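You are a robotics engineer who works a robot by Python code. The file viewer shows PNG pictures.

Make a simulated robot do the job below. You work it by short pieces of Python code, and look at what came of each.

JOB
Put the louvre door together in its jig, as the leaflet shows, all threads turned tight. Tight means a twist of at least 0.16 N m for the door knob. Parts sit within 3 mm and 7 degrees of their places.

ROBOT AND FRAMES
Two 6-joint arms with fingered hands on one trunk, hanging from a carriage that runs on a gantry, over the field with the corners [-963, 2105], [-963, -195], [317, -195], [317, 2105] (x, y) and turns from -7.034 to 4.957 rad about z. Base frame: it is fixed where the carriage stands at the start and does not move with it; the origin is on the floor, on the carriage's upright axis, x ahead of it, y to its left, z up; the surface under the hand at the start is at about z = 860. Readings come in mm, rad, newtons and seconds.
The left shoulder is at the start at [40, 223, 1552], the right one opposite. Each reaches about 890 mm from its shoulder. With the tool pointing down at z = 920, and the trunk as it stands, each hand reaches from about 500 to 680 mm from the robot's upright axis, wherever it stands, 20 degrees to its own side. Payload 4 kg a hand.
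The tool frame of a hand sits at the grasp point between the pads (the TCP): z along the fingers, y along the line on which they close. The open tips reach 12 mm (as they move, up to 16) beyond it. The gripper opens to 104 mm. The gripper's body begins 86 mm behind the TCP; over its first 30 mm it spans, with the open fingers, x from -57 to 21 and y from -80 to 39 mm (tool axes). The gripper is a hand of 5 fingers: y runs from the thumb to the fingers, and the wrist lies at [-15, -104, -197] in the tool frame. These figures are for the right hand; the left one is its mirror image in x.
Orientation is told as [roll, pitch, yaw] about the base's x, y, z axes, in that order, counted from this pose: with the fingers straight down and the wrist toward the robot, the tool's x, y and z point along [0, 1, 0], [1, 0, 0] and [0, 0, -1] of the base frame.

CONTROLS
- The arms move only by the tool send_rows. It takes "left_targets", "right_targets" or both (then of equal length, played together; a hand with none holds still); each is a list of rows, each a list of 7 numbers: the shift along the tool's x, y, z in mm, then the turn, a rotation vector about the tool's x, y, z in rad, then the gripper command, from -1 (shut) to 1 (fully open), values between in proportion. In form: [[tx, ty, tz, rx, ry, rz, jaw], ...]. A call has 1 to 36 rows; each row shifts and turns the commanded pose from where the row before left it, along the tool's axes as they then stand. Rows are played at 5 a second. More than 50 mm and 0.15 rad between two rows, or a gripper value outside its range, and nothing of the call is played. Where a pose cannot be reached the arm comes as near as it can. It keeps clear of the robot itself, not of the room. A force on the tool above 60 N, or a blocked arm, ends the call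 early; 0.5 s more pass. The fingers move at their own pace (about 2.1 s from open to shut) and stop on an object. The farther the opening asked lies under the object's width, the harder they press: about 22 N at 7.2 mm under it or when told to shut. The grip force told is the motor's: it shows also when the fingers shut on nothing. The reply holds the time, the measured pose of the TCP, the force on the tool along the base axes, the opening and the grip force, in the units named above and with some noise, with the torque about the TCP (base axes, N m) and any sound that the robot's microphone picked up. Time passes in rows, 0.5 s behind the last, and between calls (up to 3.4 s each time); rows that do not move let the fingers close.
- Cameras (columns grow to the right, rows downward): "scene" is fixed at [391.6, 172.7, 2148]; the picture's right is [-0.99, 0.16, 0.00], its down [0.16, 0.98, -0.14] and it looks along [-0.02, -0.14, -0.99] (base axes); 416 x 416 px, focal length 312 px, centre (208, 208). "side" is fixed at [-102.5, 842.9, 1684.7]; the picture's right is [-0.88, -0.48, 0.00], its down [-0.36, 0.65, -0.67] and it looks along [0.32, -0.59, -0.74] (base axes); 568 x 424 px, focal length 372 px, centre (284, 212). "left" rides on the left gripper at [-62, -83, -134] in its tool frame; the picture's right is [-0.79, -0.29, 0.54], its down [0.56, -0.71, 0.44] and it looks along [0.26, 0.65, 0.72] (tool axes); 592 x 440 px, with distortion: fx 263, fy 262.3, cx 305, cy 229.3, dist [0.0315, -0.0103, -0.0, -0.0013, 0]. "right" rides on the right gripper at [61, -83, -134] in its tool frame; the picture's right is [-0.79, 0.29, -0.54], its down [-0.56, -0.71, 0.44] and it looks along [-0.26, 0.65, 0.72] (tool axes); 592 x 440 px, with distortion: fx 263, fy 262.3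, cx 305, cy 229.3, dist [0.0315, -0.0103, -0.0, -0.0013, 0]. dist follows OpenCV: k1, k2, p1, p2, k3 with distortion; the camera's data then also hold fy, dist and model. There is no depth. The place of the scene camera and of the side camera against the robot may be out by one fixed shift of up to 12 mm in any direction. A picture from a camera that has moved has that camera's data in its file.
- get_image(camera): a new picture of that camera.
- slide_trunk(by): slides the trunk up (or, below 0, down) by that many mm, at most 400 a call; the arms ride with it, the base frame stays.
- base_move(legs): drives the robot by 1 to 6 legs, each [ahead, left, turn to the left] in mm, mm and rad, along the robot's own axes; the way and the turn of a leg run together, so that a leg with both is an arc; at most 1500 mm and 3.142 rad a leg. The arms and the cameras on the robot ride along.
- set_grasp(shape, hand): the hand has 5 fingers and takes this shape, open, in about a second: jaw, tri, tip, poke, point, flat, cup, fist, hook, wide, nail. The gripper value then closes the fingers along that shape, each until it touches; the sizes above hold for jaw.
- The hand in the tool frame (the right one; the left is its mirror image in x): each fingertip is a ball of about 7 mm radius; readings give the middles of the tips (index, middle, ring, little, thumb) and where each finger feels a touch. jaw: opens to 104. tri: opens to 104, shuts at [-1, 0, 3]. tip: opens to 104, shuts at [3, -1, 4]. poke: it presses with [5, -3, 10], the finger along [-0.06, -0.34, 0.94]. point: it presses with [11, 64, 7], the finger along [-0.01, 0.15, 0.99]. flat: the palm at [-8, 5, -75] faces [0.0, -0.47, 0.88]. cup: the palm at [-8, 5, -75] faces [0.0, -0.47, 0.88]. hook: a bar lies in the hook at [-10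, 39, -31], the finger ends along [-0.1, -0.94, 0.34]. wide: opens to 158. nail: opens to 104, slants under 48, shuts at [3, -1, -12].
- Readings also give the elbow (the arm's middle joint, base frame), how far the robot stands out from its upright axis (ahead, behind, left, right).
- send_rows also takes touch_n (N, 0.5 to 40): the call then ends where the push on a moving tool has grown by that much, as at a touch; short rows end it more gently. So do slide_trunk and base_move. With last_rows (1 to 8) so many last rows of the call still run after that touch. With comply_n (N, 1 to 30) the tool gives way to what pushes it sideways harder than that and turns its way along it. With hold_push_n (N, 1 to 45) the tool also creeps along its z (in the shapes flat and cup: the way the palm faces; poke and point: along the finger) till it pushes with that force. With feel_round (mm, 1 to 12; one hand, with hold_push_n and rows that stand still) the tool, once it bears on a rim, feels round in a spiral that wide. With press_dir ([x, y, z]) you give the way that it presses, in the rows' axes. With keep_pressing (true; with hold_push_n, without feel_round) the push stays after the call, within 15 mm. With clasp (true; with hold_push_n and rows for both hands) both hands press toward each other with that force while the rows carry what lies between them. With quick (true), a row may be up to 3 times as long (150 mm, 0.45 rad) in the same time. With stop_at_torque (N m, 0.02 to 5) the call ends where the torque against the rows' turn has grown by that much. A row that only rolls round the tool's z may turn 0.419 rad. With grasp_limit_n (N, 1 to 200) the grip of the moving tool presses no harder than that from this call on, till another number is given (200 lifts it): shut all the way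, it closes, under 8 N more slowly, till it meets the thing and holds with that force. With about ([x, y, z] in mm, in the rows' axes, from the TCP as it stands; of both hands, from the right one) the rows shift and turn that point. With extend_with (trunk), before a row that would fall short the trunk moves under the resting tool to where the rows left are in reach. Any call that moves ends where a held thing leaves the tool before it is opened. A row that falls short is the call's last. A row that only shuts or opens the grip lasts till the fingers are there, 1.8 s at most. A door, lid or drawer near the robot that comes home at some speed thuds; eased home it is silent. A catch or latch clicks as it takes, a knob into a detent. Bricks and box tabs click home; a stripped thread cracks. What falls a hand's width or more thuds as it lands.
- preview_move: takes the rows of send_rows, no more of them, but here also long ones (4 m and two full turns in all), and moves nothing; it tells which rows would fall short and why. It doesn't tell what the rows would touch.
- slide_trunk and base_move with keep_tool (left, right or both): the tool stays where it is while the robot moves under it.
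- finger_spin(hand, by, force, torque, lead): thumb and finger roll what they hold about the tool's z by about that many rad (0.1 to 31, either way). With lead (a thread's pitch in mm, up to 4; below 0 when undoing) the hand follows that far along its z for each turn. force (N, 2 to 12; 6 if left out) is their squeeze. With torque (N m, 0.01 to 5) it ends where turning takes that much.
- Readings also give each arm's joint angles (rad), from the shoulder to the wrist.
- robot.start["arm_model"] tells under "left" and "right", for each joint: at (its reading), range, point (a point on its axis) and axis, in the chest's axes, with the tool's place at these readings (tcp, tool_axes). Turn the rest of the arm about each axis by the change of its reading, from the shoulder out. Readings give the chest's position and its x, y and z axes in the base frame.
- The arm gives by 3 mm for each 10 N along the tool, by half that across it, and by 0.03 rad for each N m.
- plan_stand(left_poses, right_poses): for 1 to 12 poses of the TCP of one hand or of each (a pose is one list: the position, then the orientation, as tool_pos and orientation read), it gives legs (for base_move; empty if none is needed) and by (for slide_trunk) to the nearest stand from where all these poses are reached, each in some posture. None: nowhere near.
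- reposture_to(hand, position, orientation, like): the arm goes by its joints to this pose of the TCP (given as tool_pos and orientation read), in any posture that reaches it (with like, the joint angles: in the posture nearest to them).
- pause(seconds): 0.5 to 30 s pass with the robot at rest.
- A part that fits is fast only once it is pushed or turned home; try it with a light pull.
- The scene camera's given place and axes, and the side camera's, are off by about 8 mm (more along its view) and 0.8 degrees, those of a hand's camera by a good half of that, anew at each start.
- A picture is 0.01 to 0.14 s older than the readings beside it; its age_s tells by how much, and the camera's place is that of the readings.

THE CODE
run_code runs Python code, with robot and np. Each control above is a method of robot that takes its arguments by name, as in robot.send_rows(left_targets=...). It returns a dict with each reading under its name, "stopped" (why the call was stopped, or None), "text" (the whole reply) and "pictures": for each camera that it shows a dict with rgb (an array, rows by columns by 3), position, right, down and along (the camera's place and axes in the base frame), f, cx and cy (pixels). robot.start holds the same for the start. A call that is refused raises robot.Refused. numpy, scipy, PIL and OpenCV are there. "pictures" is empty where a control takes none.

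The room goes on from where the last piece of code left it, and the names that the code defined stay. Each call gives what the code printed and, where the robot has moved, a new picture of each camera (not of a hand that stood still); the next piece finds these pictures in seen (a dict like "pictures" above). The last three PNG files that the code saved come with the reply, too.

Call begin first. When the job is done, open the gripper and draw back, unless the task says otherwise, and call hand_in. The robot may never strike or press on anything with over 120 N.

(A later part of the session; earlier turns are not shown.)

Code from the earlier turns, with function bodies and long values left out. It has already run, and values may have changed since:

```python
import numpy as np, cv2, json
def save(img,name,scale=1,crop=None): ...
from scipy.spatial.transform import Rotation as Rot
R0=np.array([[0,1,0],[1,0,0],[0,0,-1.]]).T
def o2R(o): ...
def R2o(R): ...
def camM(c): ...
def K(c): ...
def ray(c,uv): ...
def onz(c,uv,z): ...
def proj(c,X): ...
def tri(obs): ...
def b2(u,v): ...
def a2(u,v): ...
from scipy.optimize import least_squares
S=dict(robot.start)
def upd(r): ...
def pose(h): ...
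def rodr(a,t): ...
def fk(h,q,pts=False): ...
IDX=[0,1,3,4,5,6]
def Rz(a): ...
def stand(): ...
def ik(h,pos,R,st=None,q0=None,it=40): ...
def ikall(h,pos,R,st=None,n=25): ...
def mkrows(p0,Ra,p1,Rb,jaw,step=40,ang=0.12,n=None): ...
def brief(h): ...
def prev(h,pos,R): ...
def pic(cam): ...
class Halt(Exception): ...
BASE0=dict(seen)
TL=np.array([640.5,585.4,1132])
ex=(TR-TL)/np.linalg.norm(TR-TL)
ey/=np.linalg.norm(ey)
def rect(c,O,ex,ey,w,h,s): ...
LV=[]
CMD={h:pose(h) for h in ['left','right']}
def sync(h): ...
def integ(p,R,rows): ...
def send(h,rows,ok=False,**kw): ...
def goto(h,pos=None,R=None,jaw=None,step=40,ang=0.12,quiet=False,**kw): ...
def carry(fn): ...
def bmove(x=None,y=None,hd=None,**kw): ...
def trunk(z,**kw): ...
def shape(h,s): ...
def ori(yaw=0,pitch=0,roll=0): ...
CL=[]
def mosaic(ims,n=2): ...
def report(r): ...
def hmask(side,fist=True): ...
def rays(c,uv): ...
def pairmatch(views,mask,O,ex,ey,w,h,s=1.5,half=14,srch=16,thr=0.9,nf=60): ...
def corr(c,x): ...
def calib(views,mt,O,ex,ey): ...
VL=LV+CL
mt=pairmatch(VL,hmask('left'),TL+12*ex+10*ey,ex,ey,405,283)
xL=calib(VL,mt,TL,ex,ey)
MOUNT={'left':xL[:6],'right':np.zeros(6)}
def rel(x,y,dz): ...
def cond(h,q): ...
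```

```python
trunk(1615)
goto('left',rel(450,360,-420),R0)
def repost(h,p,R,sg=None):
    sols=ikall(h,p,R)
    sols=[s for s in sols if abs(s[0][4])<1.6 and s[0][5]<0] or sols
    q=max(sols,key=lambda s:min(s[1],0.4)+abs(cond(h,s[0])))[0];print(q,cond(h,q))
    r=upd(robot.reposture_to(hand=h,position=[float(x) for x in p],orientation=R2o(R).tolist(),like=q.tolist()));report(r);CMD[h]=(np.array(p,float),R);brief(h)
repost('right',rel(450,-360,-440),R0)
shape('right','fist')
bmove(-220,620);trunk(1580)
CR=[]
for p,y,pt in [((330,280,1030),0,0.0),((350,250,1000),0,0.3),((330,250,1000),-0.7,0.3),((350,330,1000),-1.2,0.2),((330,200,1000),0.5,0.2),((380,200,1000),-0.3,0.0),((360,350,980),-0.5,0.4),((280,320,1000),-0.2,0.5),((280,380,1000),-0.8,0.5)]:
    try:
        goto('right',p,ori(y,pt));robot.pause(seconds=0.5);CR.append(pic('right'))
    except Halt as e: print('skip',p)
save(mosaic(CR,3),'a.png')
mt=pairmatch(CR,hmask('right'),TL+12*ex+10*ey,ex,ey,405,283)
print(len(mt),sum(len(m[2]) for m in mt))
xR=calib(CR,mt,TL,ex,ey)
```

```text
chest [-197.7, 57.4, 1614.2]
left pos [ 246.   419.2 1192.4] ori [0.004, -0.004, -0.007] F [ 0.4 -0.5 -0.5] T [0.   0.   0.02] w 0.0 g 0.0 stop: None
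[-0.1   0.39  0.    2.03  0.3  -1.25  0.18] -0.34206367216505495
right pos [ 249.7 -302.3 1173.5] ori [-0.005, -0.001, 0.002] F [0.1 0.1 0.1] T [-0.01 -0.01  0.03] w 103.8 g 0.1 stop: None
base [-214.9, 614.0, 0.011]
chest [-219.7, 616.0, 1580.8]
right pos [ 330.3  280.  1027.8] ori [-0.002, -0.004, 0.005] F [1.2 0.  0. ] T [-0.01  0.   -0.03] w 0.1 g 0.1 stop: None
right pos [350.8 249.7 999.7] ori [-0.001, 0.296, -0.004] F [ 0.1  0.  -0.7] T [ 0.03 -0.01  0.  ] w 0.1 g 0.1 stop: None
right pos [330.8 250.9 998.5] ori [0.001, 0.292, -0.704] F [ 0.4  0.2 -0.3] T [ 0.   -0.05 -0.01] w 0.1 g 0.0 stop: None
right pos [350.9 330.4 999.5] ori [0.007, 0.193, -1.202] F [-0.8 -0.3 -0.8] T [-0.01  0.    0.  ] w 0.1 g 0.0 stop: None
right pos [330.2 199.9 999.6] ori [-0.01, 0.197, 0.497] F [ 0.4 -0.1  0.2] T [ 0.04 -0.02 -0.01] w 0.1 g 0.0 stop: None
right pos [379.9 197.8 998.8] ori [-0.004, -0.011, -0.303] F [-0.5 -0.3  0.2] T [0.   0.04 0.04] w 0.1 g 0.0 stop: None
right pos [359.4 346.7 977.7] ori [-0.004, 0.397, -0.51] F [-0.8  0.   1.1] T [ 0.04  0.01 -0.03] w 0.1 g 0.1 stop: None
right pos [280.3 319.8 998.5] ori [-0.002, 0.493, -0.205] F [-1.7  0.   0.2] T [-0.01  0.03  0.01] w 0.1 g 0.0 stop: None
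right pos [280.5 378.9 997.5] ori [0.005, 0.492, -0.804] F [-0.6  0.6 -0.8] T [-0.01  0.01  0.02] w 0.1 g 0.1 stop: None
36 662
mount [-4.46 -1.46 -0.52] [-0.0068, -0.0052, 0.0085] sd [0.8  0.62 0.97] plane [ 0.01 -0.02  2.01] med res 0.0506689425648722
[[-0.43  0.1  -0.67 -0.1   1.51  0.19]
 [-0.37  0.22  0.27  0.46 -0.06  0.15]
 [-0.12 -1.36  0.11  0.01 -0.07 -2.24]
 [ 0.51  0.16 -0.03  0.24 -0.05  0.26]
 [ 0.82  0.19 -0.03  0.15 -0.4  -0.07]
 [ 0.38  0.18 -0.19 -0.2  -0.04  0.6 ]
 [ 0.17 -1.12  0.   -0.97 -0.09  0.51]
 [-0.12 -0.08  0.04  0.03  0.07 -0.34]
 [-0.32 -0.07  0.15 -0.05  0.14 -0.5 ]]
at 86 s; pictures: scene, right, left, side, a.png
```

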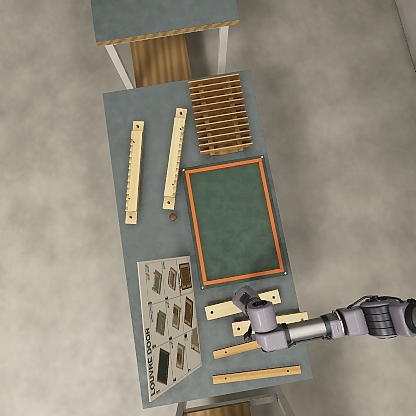

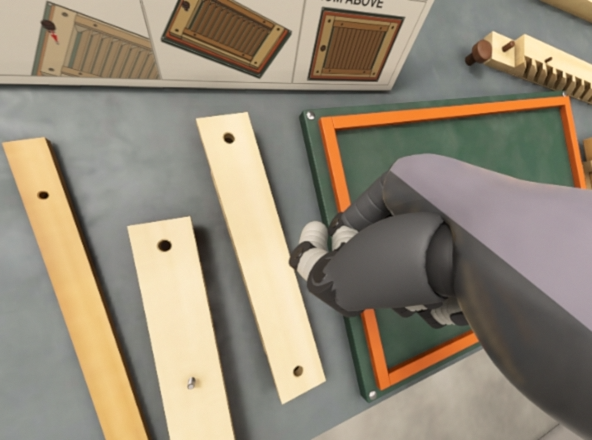

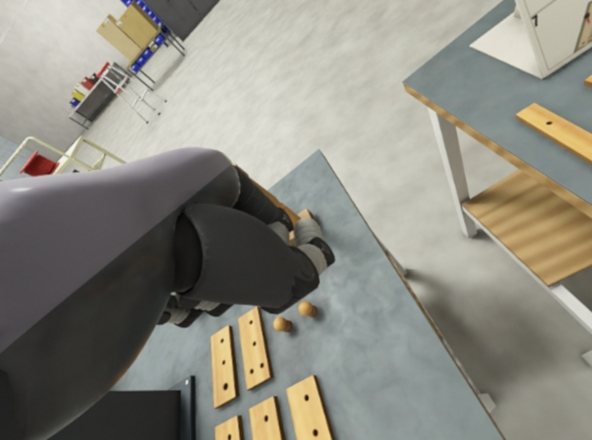

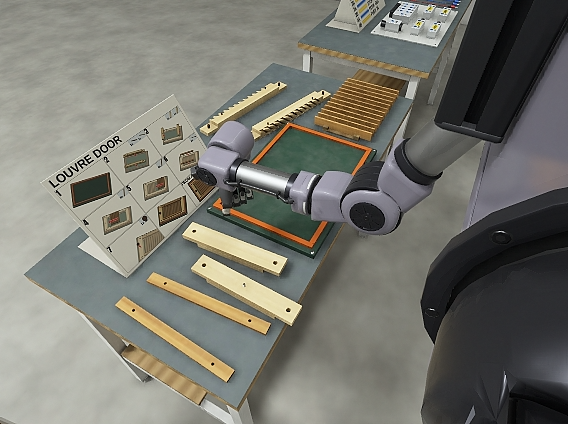

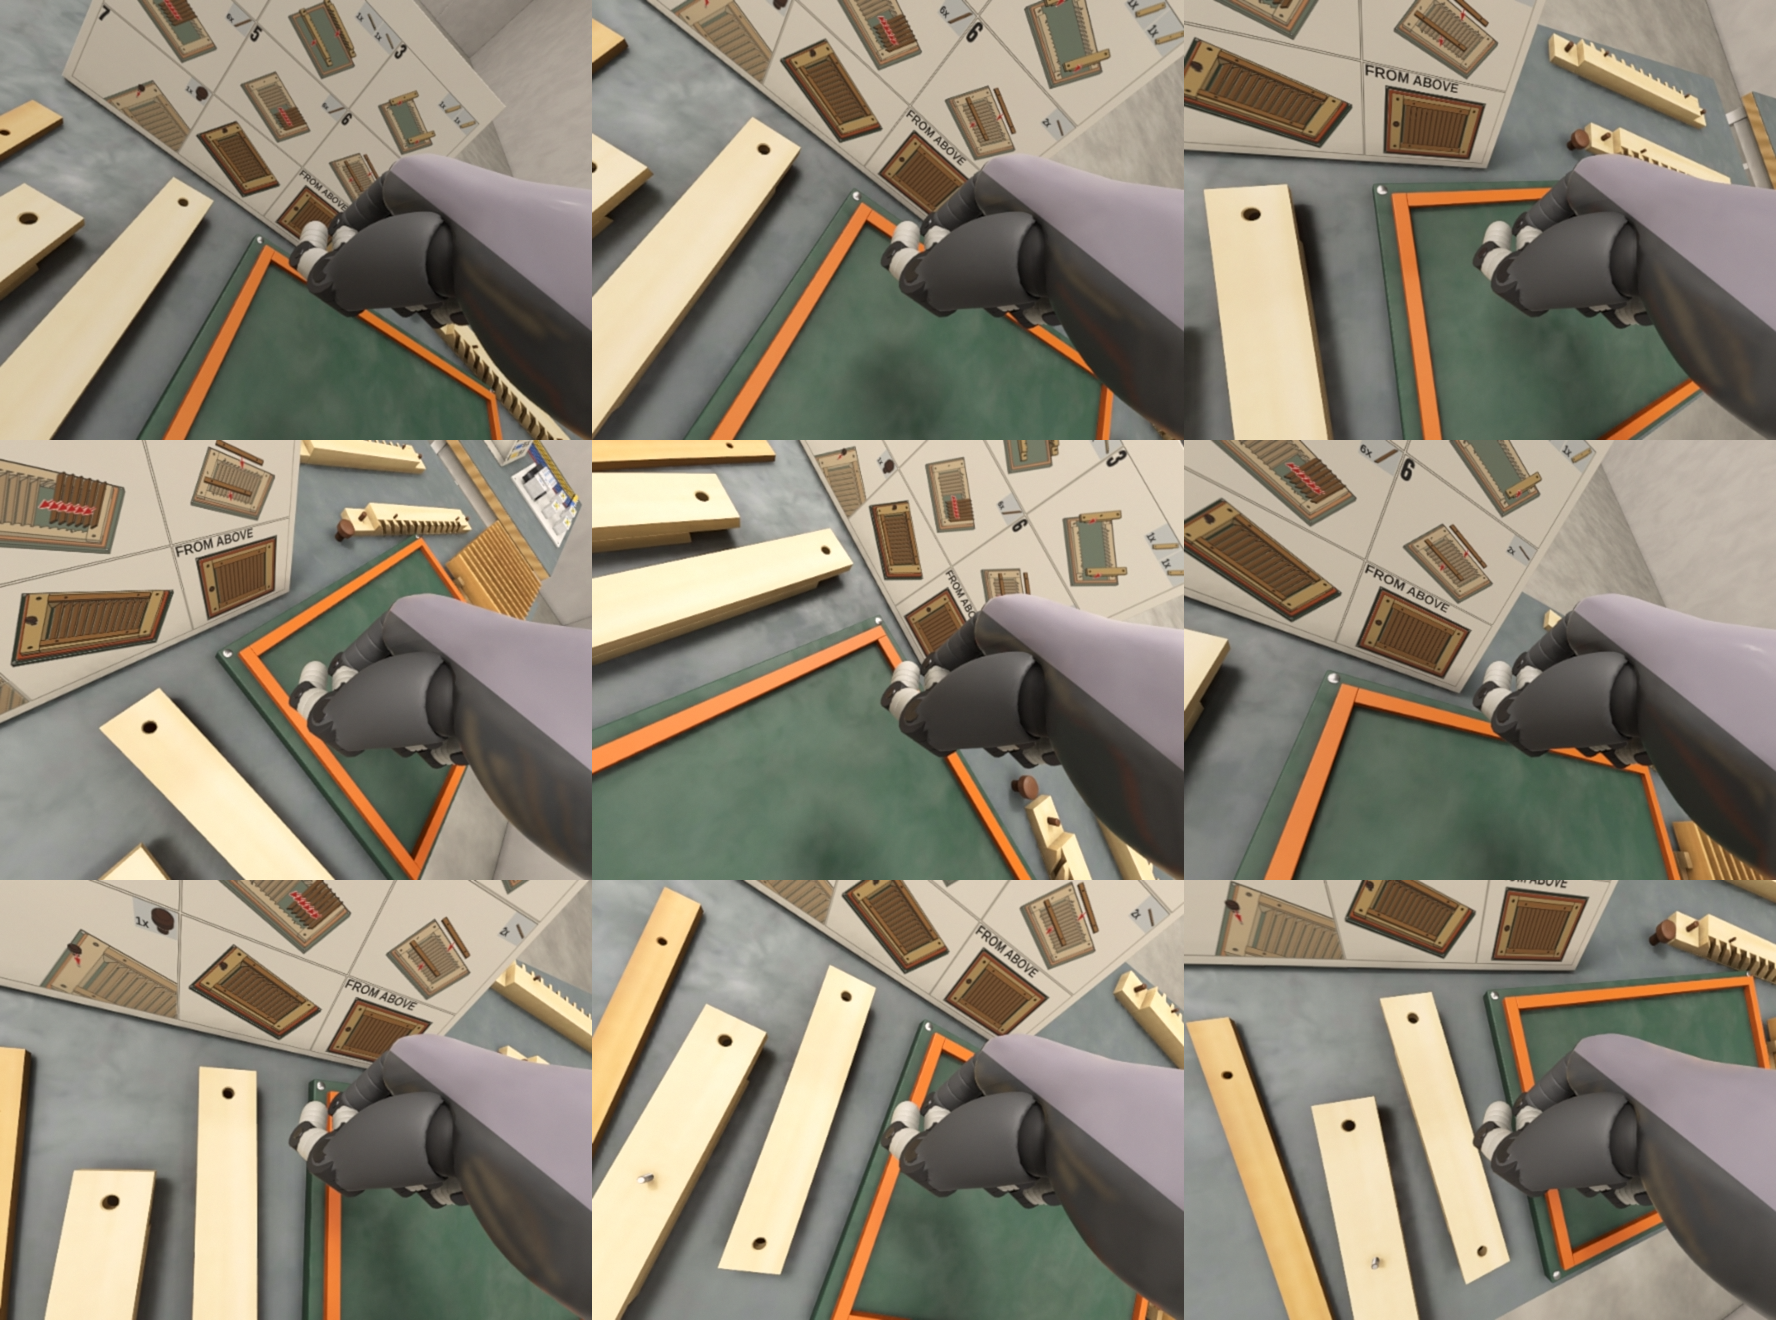

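```python
MOUNT['right']=xR[:6]
def look(h,wait=True):
    if wait: upd(robot.pause(seconds=0.5))
    c=corr(pic(h),MOUNT[h]);c['tool']=pose(h);c['hand']=h;return c
CRc=[corr(c,MOUNT['right']) for c in CR];CLc=[corr(c,MOUNT['left']) for c in CL]
goto('right',rel(480,-350,-520),R0)
bmove(-60,60,0)
SV=[]
for p,y,pt in [((480,-200,1020),0,0.5),((480,-380,1020),0,0.5),((430,-300,980),0.4,0.1),((620,-280,1020),0.3,0.6),((560,-130,1020),0.5,0.4),((560,-330,1020),-0.7,0.5)]:
    try:
        goto('right',p,ori(y,pt));SV.append(look('right'))
    except Halt as e: print('skip',p)
save(mosaic(SV,2),'a.png',1.3)
```

```text
right pos [ 267.8  269.7 1061. ] ori [-0.008, -0.006, -0.002] F [-0.2 -0.4  0.4] T [-0.02  0.01 -0.01] w 0.1 g 0.0 stop: None
base [-66.0, 62.8, -0.008]
right pos [ 477.8 -199.4 1020.4] ori [-0.011, 0.494, -0.008] F [ 0.1 -0.3 -0.4] T [0.02 0.   0.01] w 0.1 g 0.0 stop: None
right pos [ 477.5 -381.1 1023.2] ori [-0.007, 0.495, -0.007] F [0.2 0.  0.1] T [-0.02  0.   -0.03] w 0.1 g 0.0 stop: None
right pos [ 428.4 -300.6  978.6] ori [-0.016, 0.095, 0.398] F [-0.1 -0.5 -0.7] T [-0.01  0.   -0.03] w 0.1 g 0.1 stop: None
right hand would fall short: row 3, 4, 5 (row 3: the arm is stretched; short by 17.0 mm and 0.035 rad; no clear posture reaches the last pose from here; with extend_with the robot looks for a place from which the rows are in reach)
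right fingertips at the last pose, as now bent (base frame): [[642.0, -264.0, 1073.0], [647.0, -281.0, 1075.0], [652.0, -296.0, 1079.0], [658.0, -311.0, 1085.0], [637.0, -253.0, 1028.0]]
skip (620, -280, 1020)
right hand would fall short: row 6 (row 6: the arm is stretched; short by 13.0 mm and 0.017 rad; the last pose is in reach with the trunk moved by -150.0 mm; with extend_with the robot looks for a place from which the rows are in reach)
right fingertips at the last pose, as now bent (base frame): [[569.0, -115.0, 1076.0], [577.0, -130.0, 1078.0], [584.0, -144.0, 1082.0], [592.0, -158.0, 1088.0], [570.0, -100.0, 1032.0]]
skip (560, -130, 1020)
right hand would fall short: row 8, 9, 10 (row 8: the arm is stretched; short by 3.0 mm and 0.017 rad; the last pose is in reach with the trunk moved by -100.0 mm; with extend_with the robot looks for a place from which the rows are in reach)
right fingertips at the last pose, as now bent (base frame): [[579.0, -338.0, 1076.0], [568.0, -351.0, 1077.0], [558.0, -363.0, 1082.0], [548.0, -376.0, 1087.0], [590.0, -330.0, 1031.0]]
skip (560, -330, 1020)
at 97 s; pictures: scene, right, left, side, a.png
```

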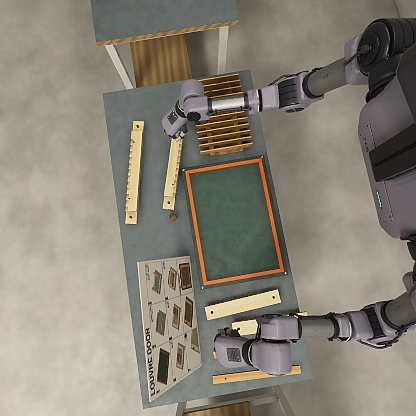

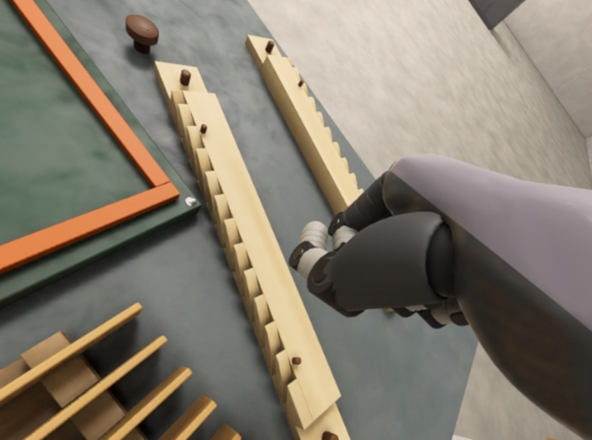

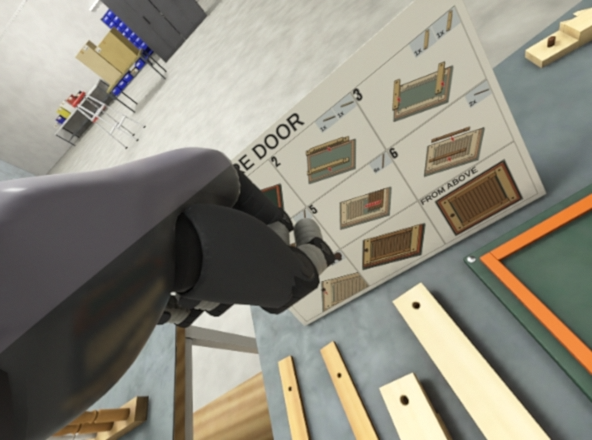

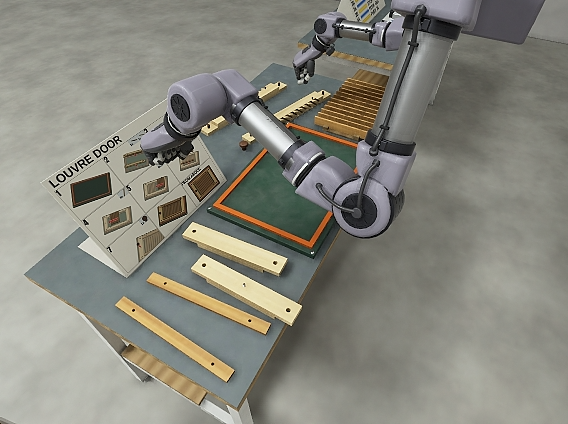

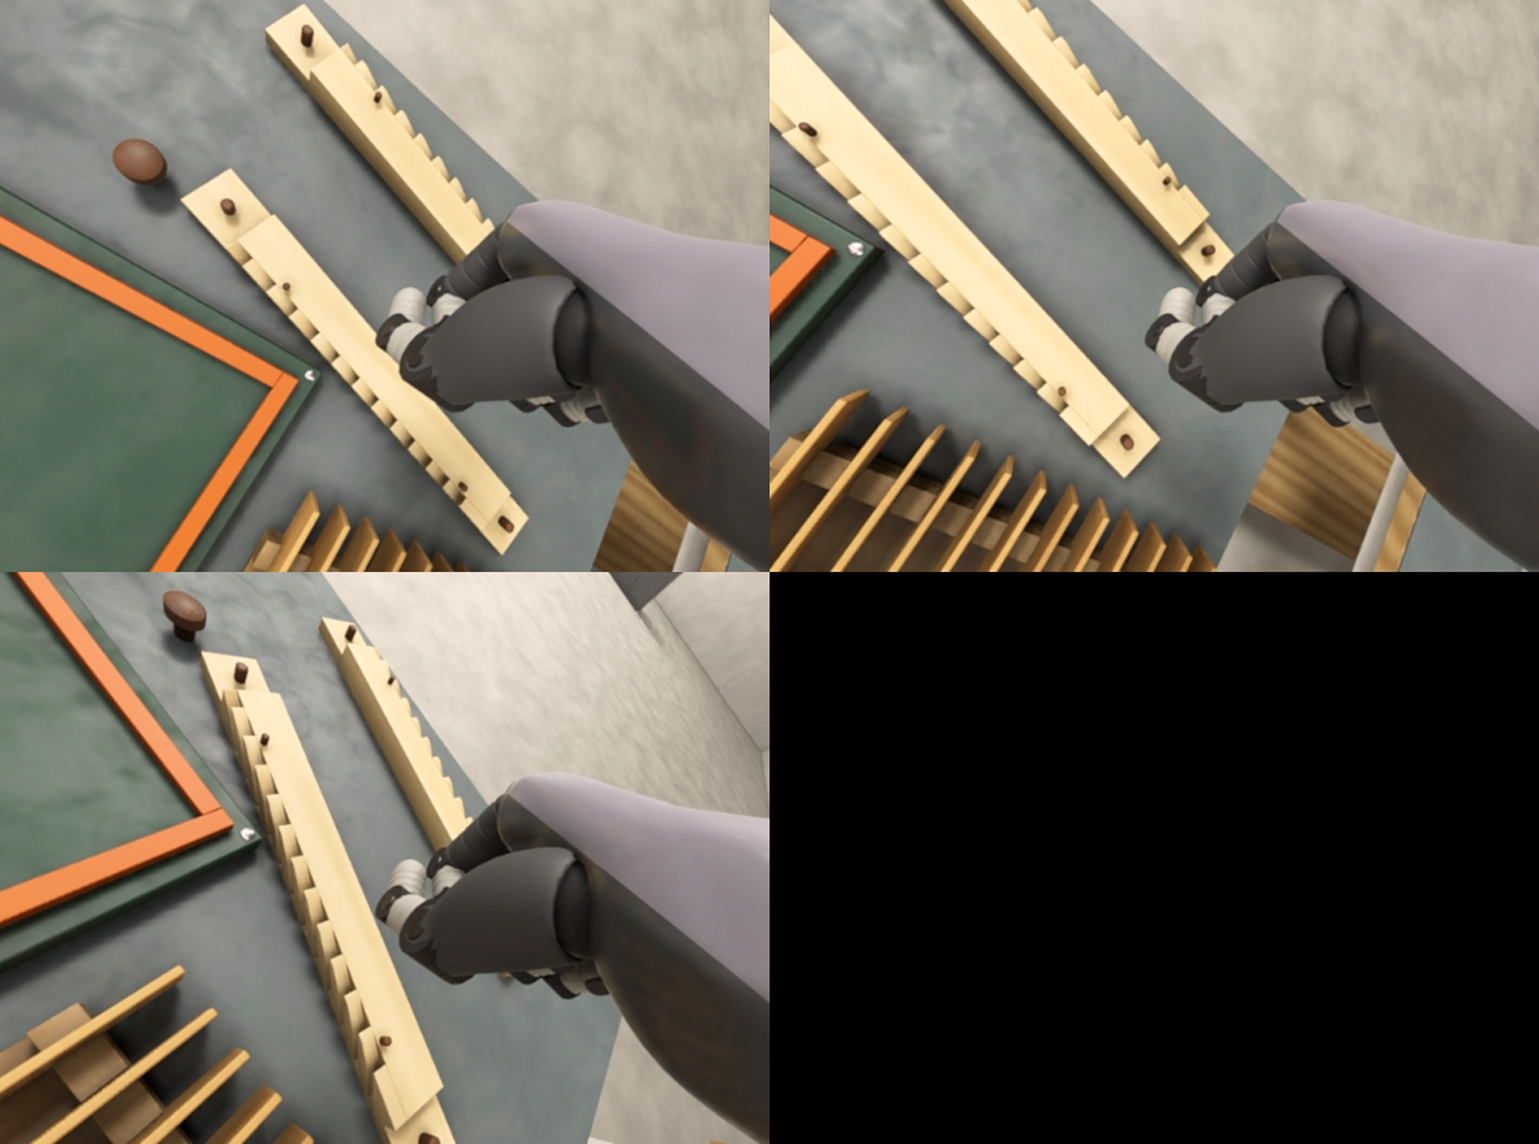

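```python
for p,o in [((250,520,-430),ori(0.8)),((200,520,-430),ori(0.9)),((250,500,-400),ori(0.7,-0.3))]:
    q,e,m=ik('left',rel(*p),o);print(q,e,m,cond('left',q))
goto('left',rel(250,520,-430),ori(0.8))
goto('right',(430,-280,1020),ori(0,0.2))
bmove(60,60,0)
for p,y,pt in [((620,-280,1020),0.3,0.5),((580,-120,1020),0.5,0.4),((580,-330,1020),-0.7,0.4)]:
    try:
        goto('right',p,ori(y,pt));SV.append(look('right'))
    except Halt as e: print('skip',p)
goto('right',(560,-280,1020),ori(0,0.2))
bmove(-150,140,0)
for p,y,pt in [((410,-130,940),-0.5,0.0),((380,-200,1000),-0.3,0.0)]:
    try:
        goto('right',p,ori(y,pt));SV.append(look('right'))
    except Halt as e: print('skip',p)
save(mosaic(SV[3:],2),'a.png',1.3)
```

```text
[-1.09  1.29  0.    2.22 -0.06 -0.96  2.01] 0.30905488026231365 0.06549517895859758 -0.015772451359644765
[-0.98  0.94  0.    2.27 -0.14 -1.06  1.81] 0.3703745415491676 0.16939084391108006 0.08234607184242475
[-1.15  1.55  0.    2.26 -0.72 -1.36  2.6 ] 0.4821661173657809 0.0 -0.07814134273788999
left hand would fall short: row 5, 6, 7 (row 5: the arm can't take that pose from this posture; short by 26.0 mm and 0.07 rad; the last pose is in reach with the trunk moved by -550.0 mm; with extend_with the robot looks for a place from which the rows are in reach)
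left fingertips at the last pose, as now bent (base frame): [[189.0, 576.0, 1205.0], [175.0, 586.0, 1205.0], [162.0, 595.0, 1211.0], [150.0, 606.0, 1215.0], [215.0, 583.0, 1168.0]]
Traceback (most recent call last):
  File "code16", line 4, in <module>
    goto('left',rel(250,520,-430),ori(0.8))
    ~~~~^^^^^^^^^^^^^^^^^^^^^^^^^^^^^^^^^^^
  File "code10", line 29, in goto
    if not t.startswith('every row'): print(t); raise Halt('preview')
                                                ^^^^^^^^^^^^^^^^^^^^^
Halt: preview
at 97 s; pictures: scene, side
```

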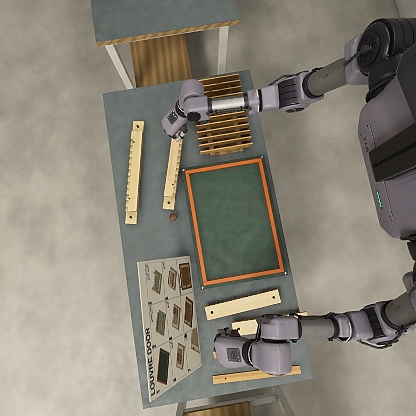

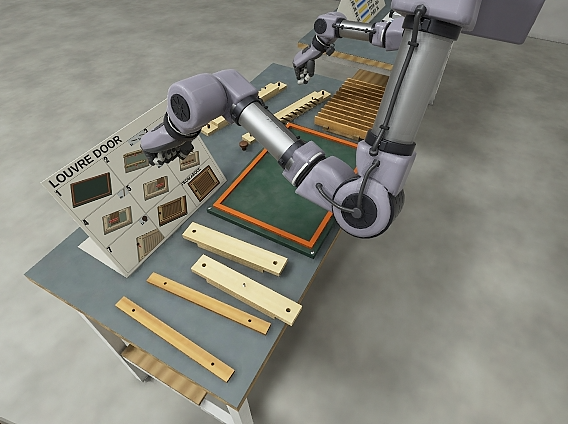

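```python
for q in [[-0.5,0.4,0,2.3,0.2,-1.0,0.3],[-0.7,0.5,0,2.35,0.2,-0.9,0.3],[-0.4,0.4,0,2.3,0.2,-1.2,0.3],[-0.3,0.3,0,2.35,0.2,-1.2,0.1],[-0.6,0.4,0,2.4,0.,-0.6,0.]]:
    p,R,PP,AX=fk('left',q,True);print(q,p,R2o(R),cond('left',q),'elbow',PP[3],'wrist',PP[5])
```

```text
[-0.5, 0.4, 0, 2.3, 0.2, -1.0, 0.3] [ 356.7   317.98 -437.35] [-0.06 -0.12 -0.01] 0.25287871171121445 elbow [ -85.34  357.01 -292.64] wrist [ 230.03  345.72 -255.16]
[-0.7, 0.5, 0, 2.35, 0.2, -0.9, 0.3] [ 296.93  321.48 -454.25] [-0.02 -0.06 -0.11] 0.21032950162739678 elbow [-131.34  387.98 -250.46] wrist [ 184.17  352.27 -263.6 ]
[-0.4, 0.4, 0, 2.3, 0.2, -1.2, 0.3] [ 364.59  330.33 -428.99] [-0.01 -0.03  0.01] 0.24171438287886612 elbow [ -55.5   357.01 -303.69] wrist [ 254.56  345.72 -234.91]
[-0.3, 0.3, 0, 2.35, 0.2, -1.2, 0.1] [ 404.31  303.59 -385.08] [ 0.03 -0.18 -0.12] 0.23955208882419235 elbow [ -28.19  324.71 -322.98] wrist [ 268.49  328.09 -209.11]
[-0.6, 0.4, 0, 2.4, 0.0, -0.6, 0.0] [ 386.85  314.03 -349.93] [ 0.37 -0.49 -0.41] 0.1623414350823539 elbow [-113.93  357.01 -278.67] wrist [ 198.27  333.87 -231.38]
at 97 s; pictures: none, as the robot has not moved
```

```python
def park(h):
    sg=1 if h=='left' else -1
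    goto(h,rel(355,320*sg,-430),ori(stand()[2]-0.02*sg,-0.1))
park('left')
goto('right',(430,-280,1020),ori(0,0.2))
bmove(60,60,0)
for p,y,pt in [((620,-280,1020),0.3,0.5),((580,-120,1020),0.5,0.4),((580,-330,1020),-0.7,0.4)]:
    try:
        goto('right',p,ori(y,pt));SV.append(look('right'))
    except Halt as e: print('skip',p)
goto('right',(560,-280,1020),ori(0,0.2))
bmove(-150,140,0)
for p,y,pt in [((410,-130,945),-0.5,0.0),((380,-200,1000),-0.3,0.0)]:
    try:
        goto('right',p,ori(y,pt));SV.append(look('right'))
    except Halt as e: print('skip',p)
save(mosaic(SV[3:],2),'a.png',1.3)
```

```text
left pos [ 290.3  381.3 1148.9] ori [0.005, -0.107, -0.033] F [-0.4 -0.5 -0.3] T [-0.01  0.02  0.03] w 0.0 g 0.1 stop: None
right pos [ 428.8 -280.1 1021.3] ori [-0.007, 0.188, -0.003] F [-0.1 -1.   0.8] T [ 0.01 -0.01 -0.02] w 0.1 g 0.2 stop: None
base [55.2, 65.8, -0.01]
right pos [ 617.3 -279.5 1022.4] ori [-0.012, 0.496, 0.294] F [0.  0.7 0.1] T [ 0.01 -0.05  0.01] w 0.1 g 0.0 stop: None
right pos [ 577.7 -120.8 1020.9] ori [-0.014, 0.394, 0.491] F [ 0.2 -0.2  0.2] T [-0.02  0.03  0.01] w 0.1 g 0.0 stop: None
right pos [ 577.1 -330.1 1021.5] ori [0.007, 0.389, -0.703] F [-0.7  0.8 -0.1] T [ 0.01 -0.01 -0.01] w 0.1 g 0.1 stop: None
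right pos [ 557.1 -279.4 1022.3] ori [-0.009, 0.188, -0.005] F [ 0.5  0.5 -0.6] T [0.01 0.02 0.01] w 0.1 g 0.1 stop: None
base [-155.6, 134.3, -0.002]
right pos [ 407.6 -129.8  947.6] ori [0.002, -0.016, -0.507] F [-0.2  0.  -0.3] T [ 0.02 -0.02  0.01] w 0.1 g 0.1 stop: None
right pos [ 376.7 -200.6 1002.9] ori [-0.006, -0.02, -0.305] F [ 0.  -0.1 -0.1] T [-0.02  0.01  0.02] w 0.1 g 0.0 stop: None
at 115 s; pictures: scene, right, left, side, a.png
```

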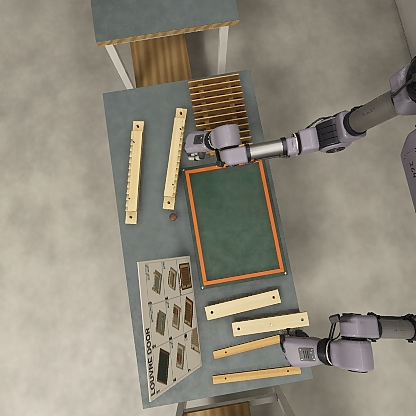

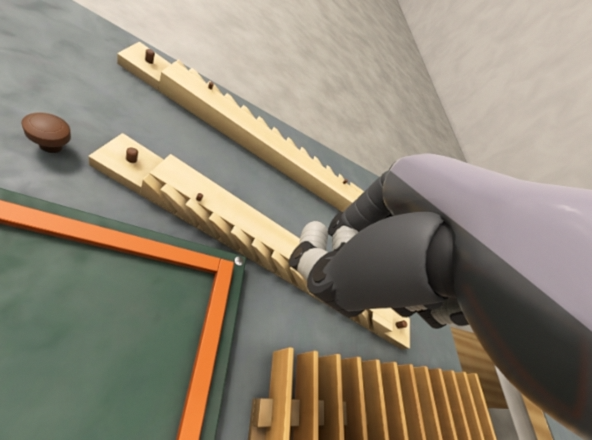

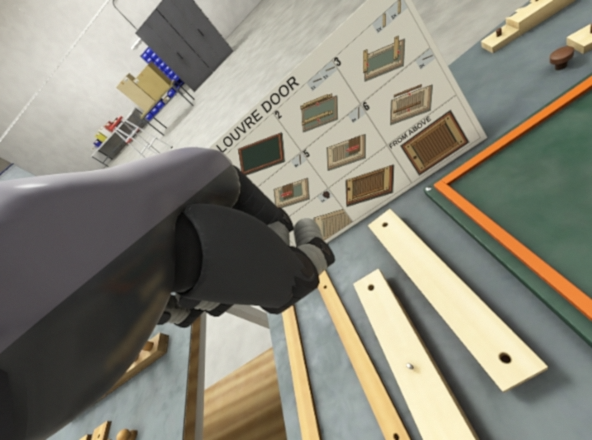

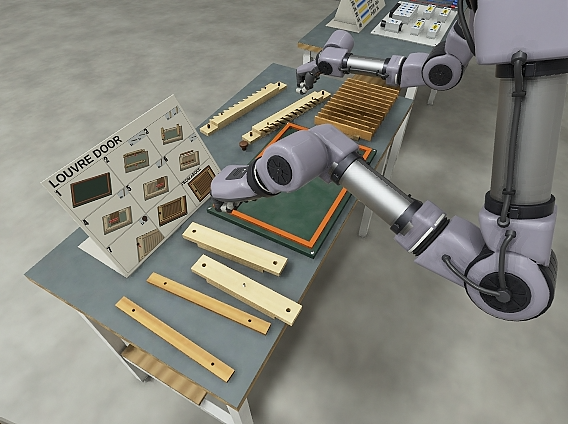

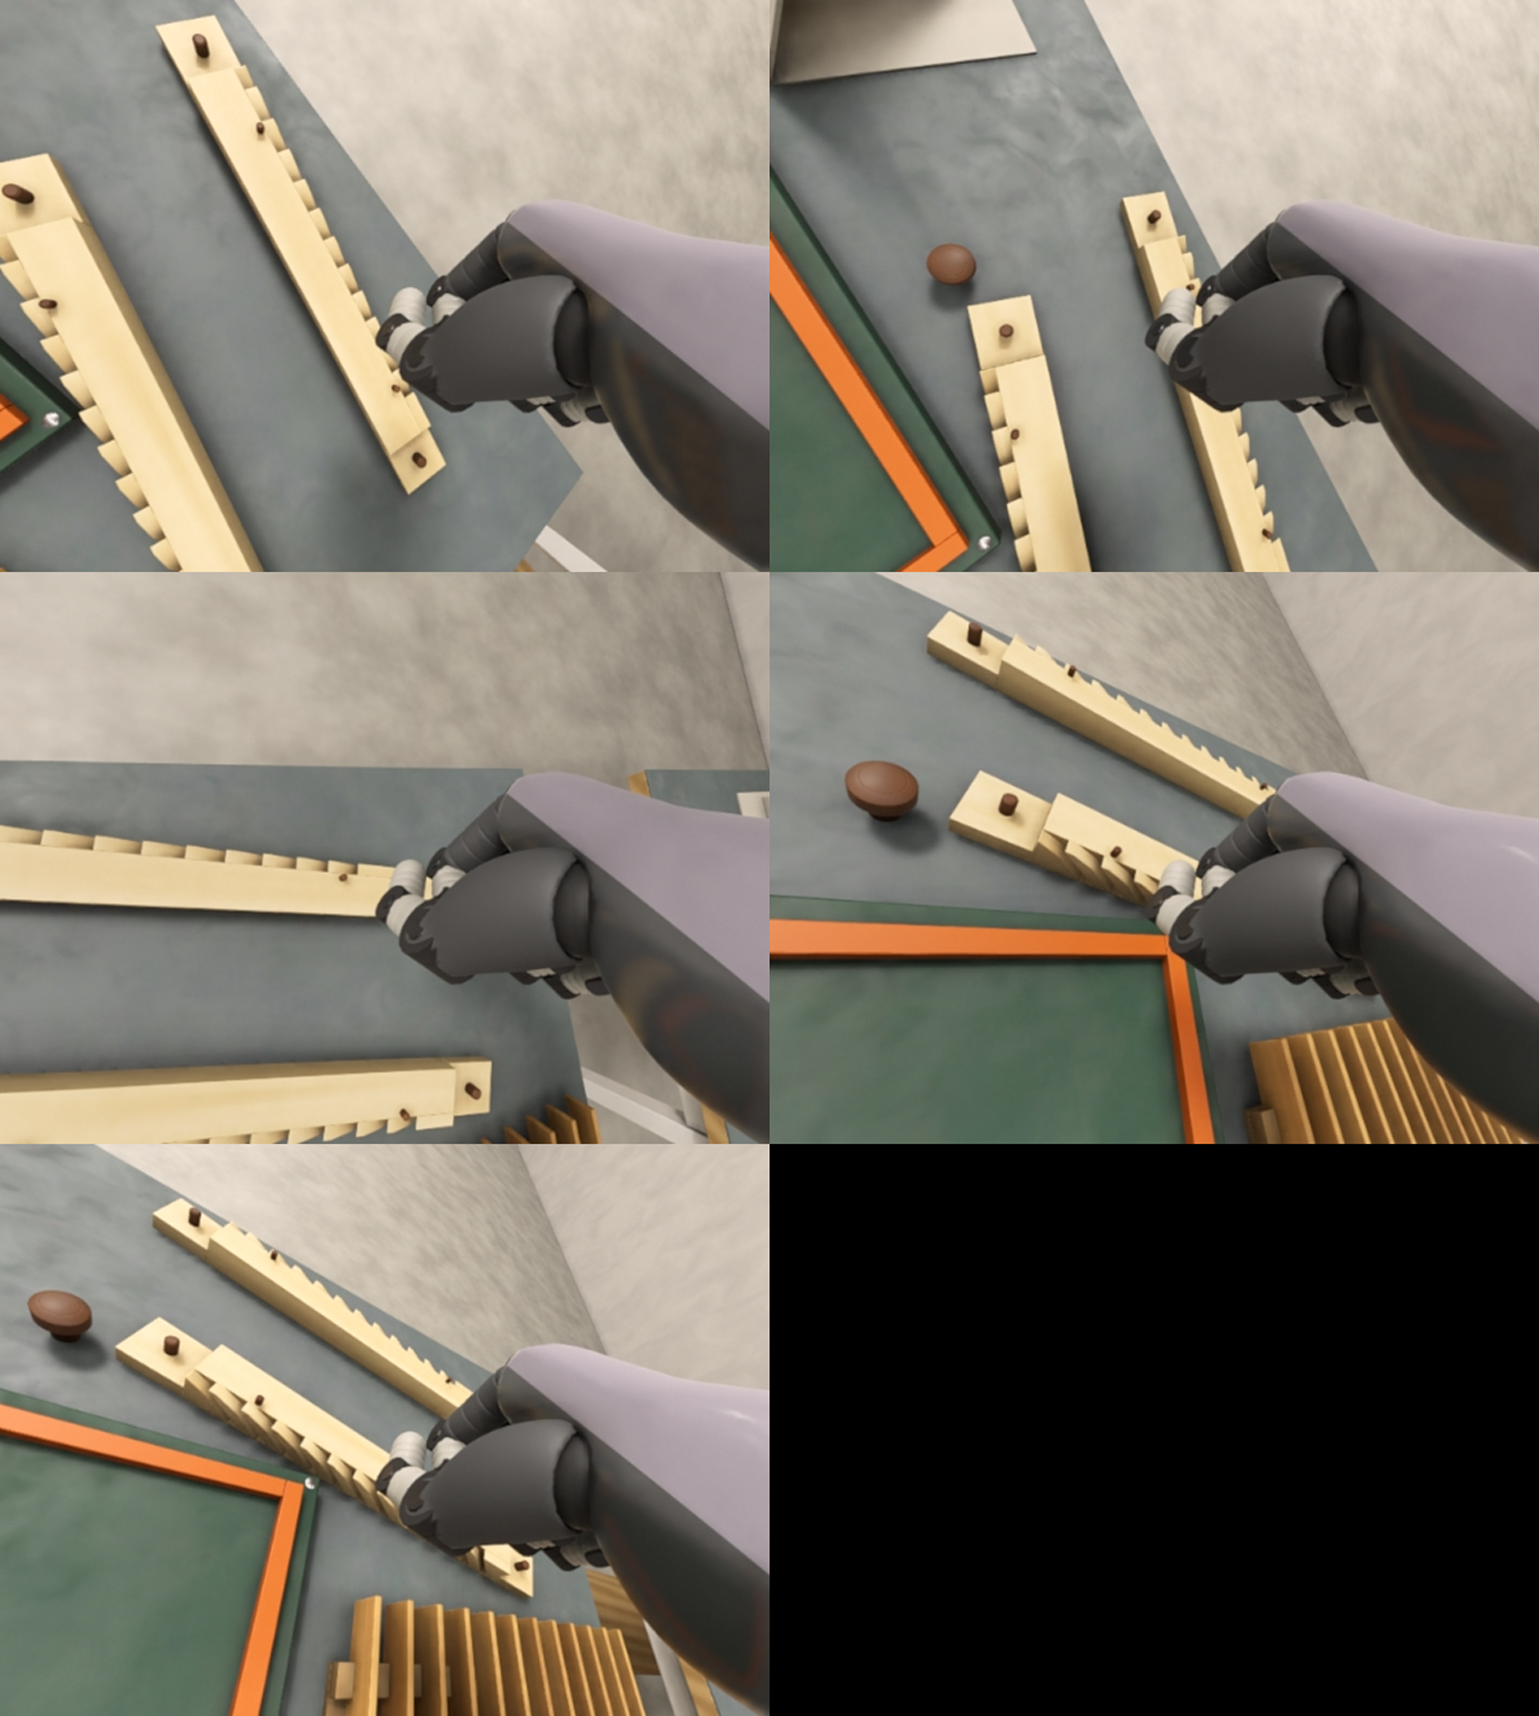

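```python
def mz(u,v,s=1.3):
    u=(u+.5)/s-.5;v=(v+.5)/s-.5
    return (u%592,v%440)
def T(name,obs,V=None,s=1.3):
    V=SV if V is None else V
    X,e=tri([(V[i],mz(u,v,s)) for i,u,v in obs]);print(name,X,e);return X
A1=T('A+ slot',[(0,181,199),(2,201,652),(4,967,306),(6,949,821),(7,116,1348)])
A2=T('A+ out',[(0,232,169),(2,256,659),(4,1030,295),(6,981,771),(7,159,1318),(3,48,154)])
A3=T('A- slot',[(0,502,554),(1,1124,478),(5,489,1113)])
A4=T('A- out',[(0,528,519),(1,1160,439),(5,491,1061)])
A5=T('A+ top out',[(0,274,214),(2,279,692),(4,1044,356),(6,1058,793),(7,222,1345)])
A6=T('A- top out',[(0,510,496),(1,1126,409),(2,443,1086),(5,455,1070)])
B1=T('B+ out',[(0,266,32),(2,320,618),(3,155,25),(4,1122,198),(6,927,637),(7,153,1216)])
B2=T('B+ slot',[(0,304,4),(3,212,16),(4,1164,192),(6,949,611),(7,181,1199)])
T('screw',[(0,310,375),(1,856,248),(2,248,833),(3,52,419),(4,986,542),(7,311,1483)])
T('jigouter',[(0,297,378),(1,836,251),(2,232,824),(3,28,421),(4,968,547),(7,304,1485)])
T('knobtop',[(0,139,158),(4,951,263),(6,881,782),(7,59,1306)])
print(np.linalg.norm(A1-A2),np.linalg.norm(A1-A3),np.linalg.norm(A2-A4),np.linalg.norm(A5-A6))
```

```text
A+ slot [505.88 -30.62 871.71] [0.37 1.06 1.34 2.55 1.44]
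A+ out [548.94 -43.57 873.28] [1.04 1.07 1.11 1.79 0.53 1.19]
A- slot [ 380.61 -453.09  871.92] [1.08 1.12 0.93]
A- out [ 422.69 -467.63  869.59] [0.45 0.49 0.78]
A+ top out [533.96 -91.48 888.63] [0.14 1.25 0.78 1.51 0.99]
A- top out [ 436.42 -415.94  888.61] [0.87 3.13 2.05 2.31]
B+ out [664.77   1.13 872.22] [1.72 1.69 2.5  0.9  0.87 1.41]
B+ slot [707.31  -8.89 874.36] [0.27 1.06 0.78 1.08 0.75]
screw [ 440.32 -187.18  877.  ] [0.4  1.18 0.63 1.27 1.04 1.56]
jigouter [ 433.23 -179.85  882.18] [1.41 3.16 1.94 1.19 0.45 2.23]
knobtop [512.77   1.3  884.51] [0.19 0.39 1.35 1.17]
44.99086884036101 440.65417450487496 442.4674041770372 338.80343536083063
at 115 s; pictures: none, as the robot has not moved
```

```python
Z=np.array([0,0,1.])
def grid(im,s,x0=0,y0=0,step=20,sy=1):
    im=im.copy()
    for k in range(int(np.ceil(x0/step)),1000):
        u=int((k*step-x0)*s)
        if u>=im.shape[1]: break
        cv2.line(im,(u,0),(u,8),(255,0,0),1);cv2.putText(im,str(k*step),(u+2,18),0,0.4,(255,0,0),1)
    for k in range(-200,200):
        v=int((k*step/2-y0)*s*sy)
        if 0<=v<im.shape[0]: cv2.line(im,(0,v),(8,v),(255,0,0),1);cv2.putText(im,str(int(k*step/2)),(10,v+4),0,0.35,(255,0,0),1)
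    return im
d=(A3-A1);d[2]=0;d/=np.linalg.norm(d);nrm=np.cross(Z,d)
O=A1.copy();O[2]=900
ims=[grid(rect(SV[i],O-10*d,d,-Z,240,55,6),6,-10,900,sy=-1) for i in [6,7,2]]+[grid(rect(CRc[i],O-10*d,d,-Z,240,55,6),6,-10,900,sy=-1) for i in [3,8]]
save(np.vstack(ims),'a.png')
O=A1.copy();O[2]=888
ims=[grid(rect(SV[i],O-10*d+55*nrm,d,-nrm,460,65,3.4),3.4,-10,55,sy=-1) for i in [0,1,2,3,4]]
save(np.vstack(ims),'b.png')
```

```text
at 115 s; pictures: a.png, b.png
```

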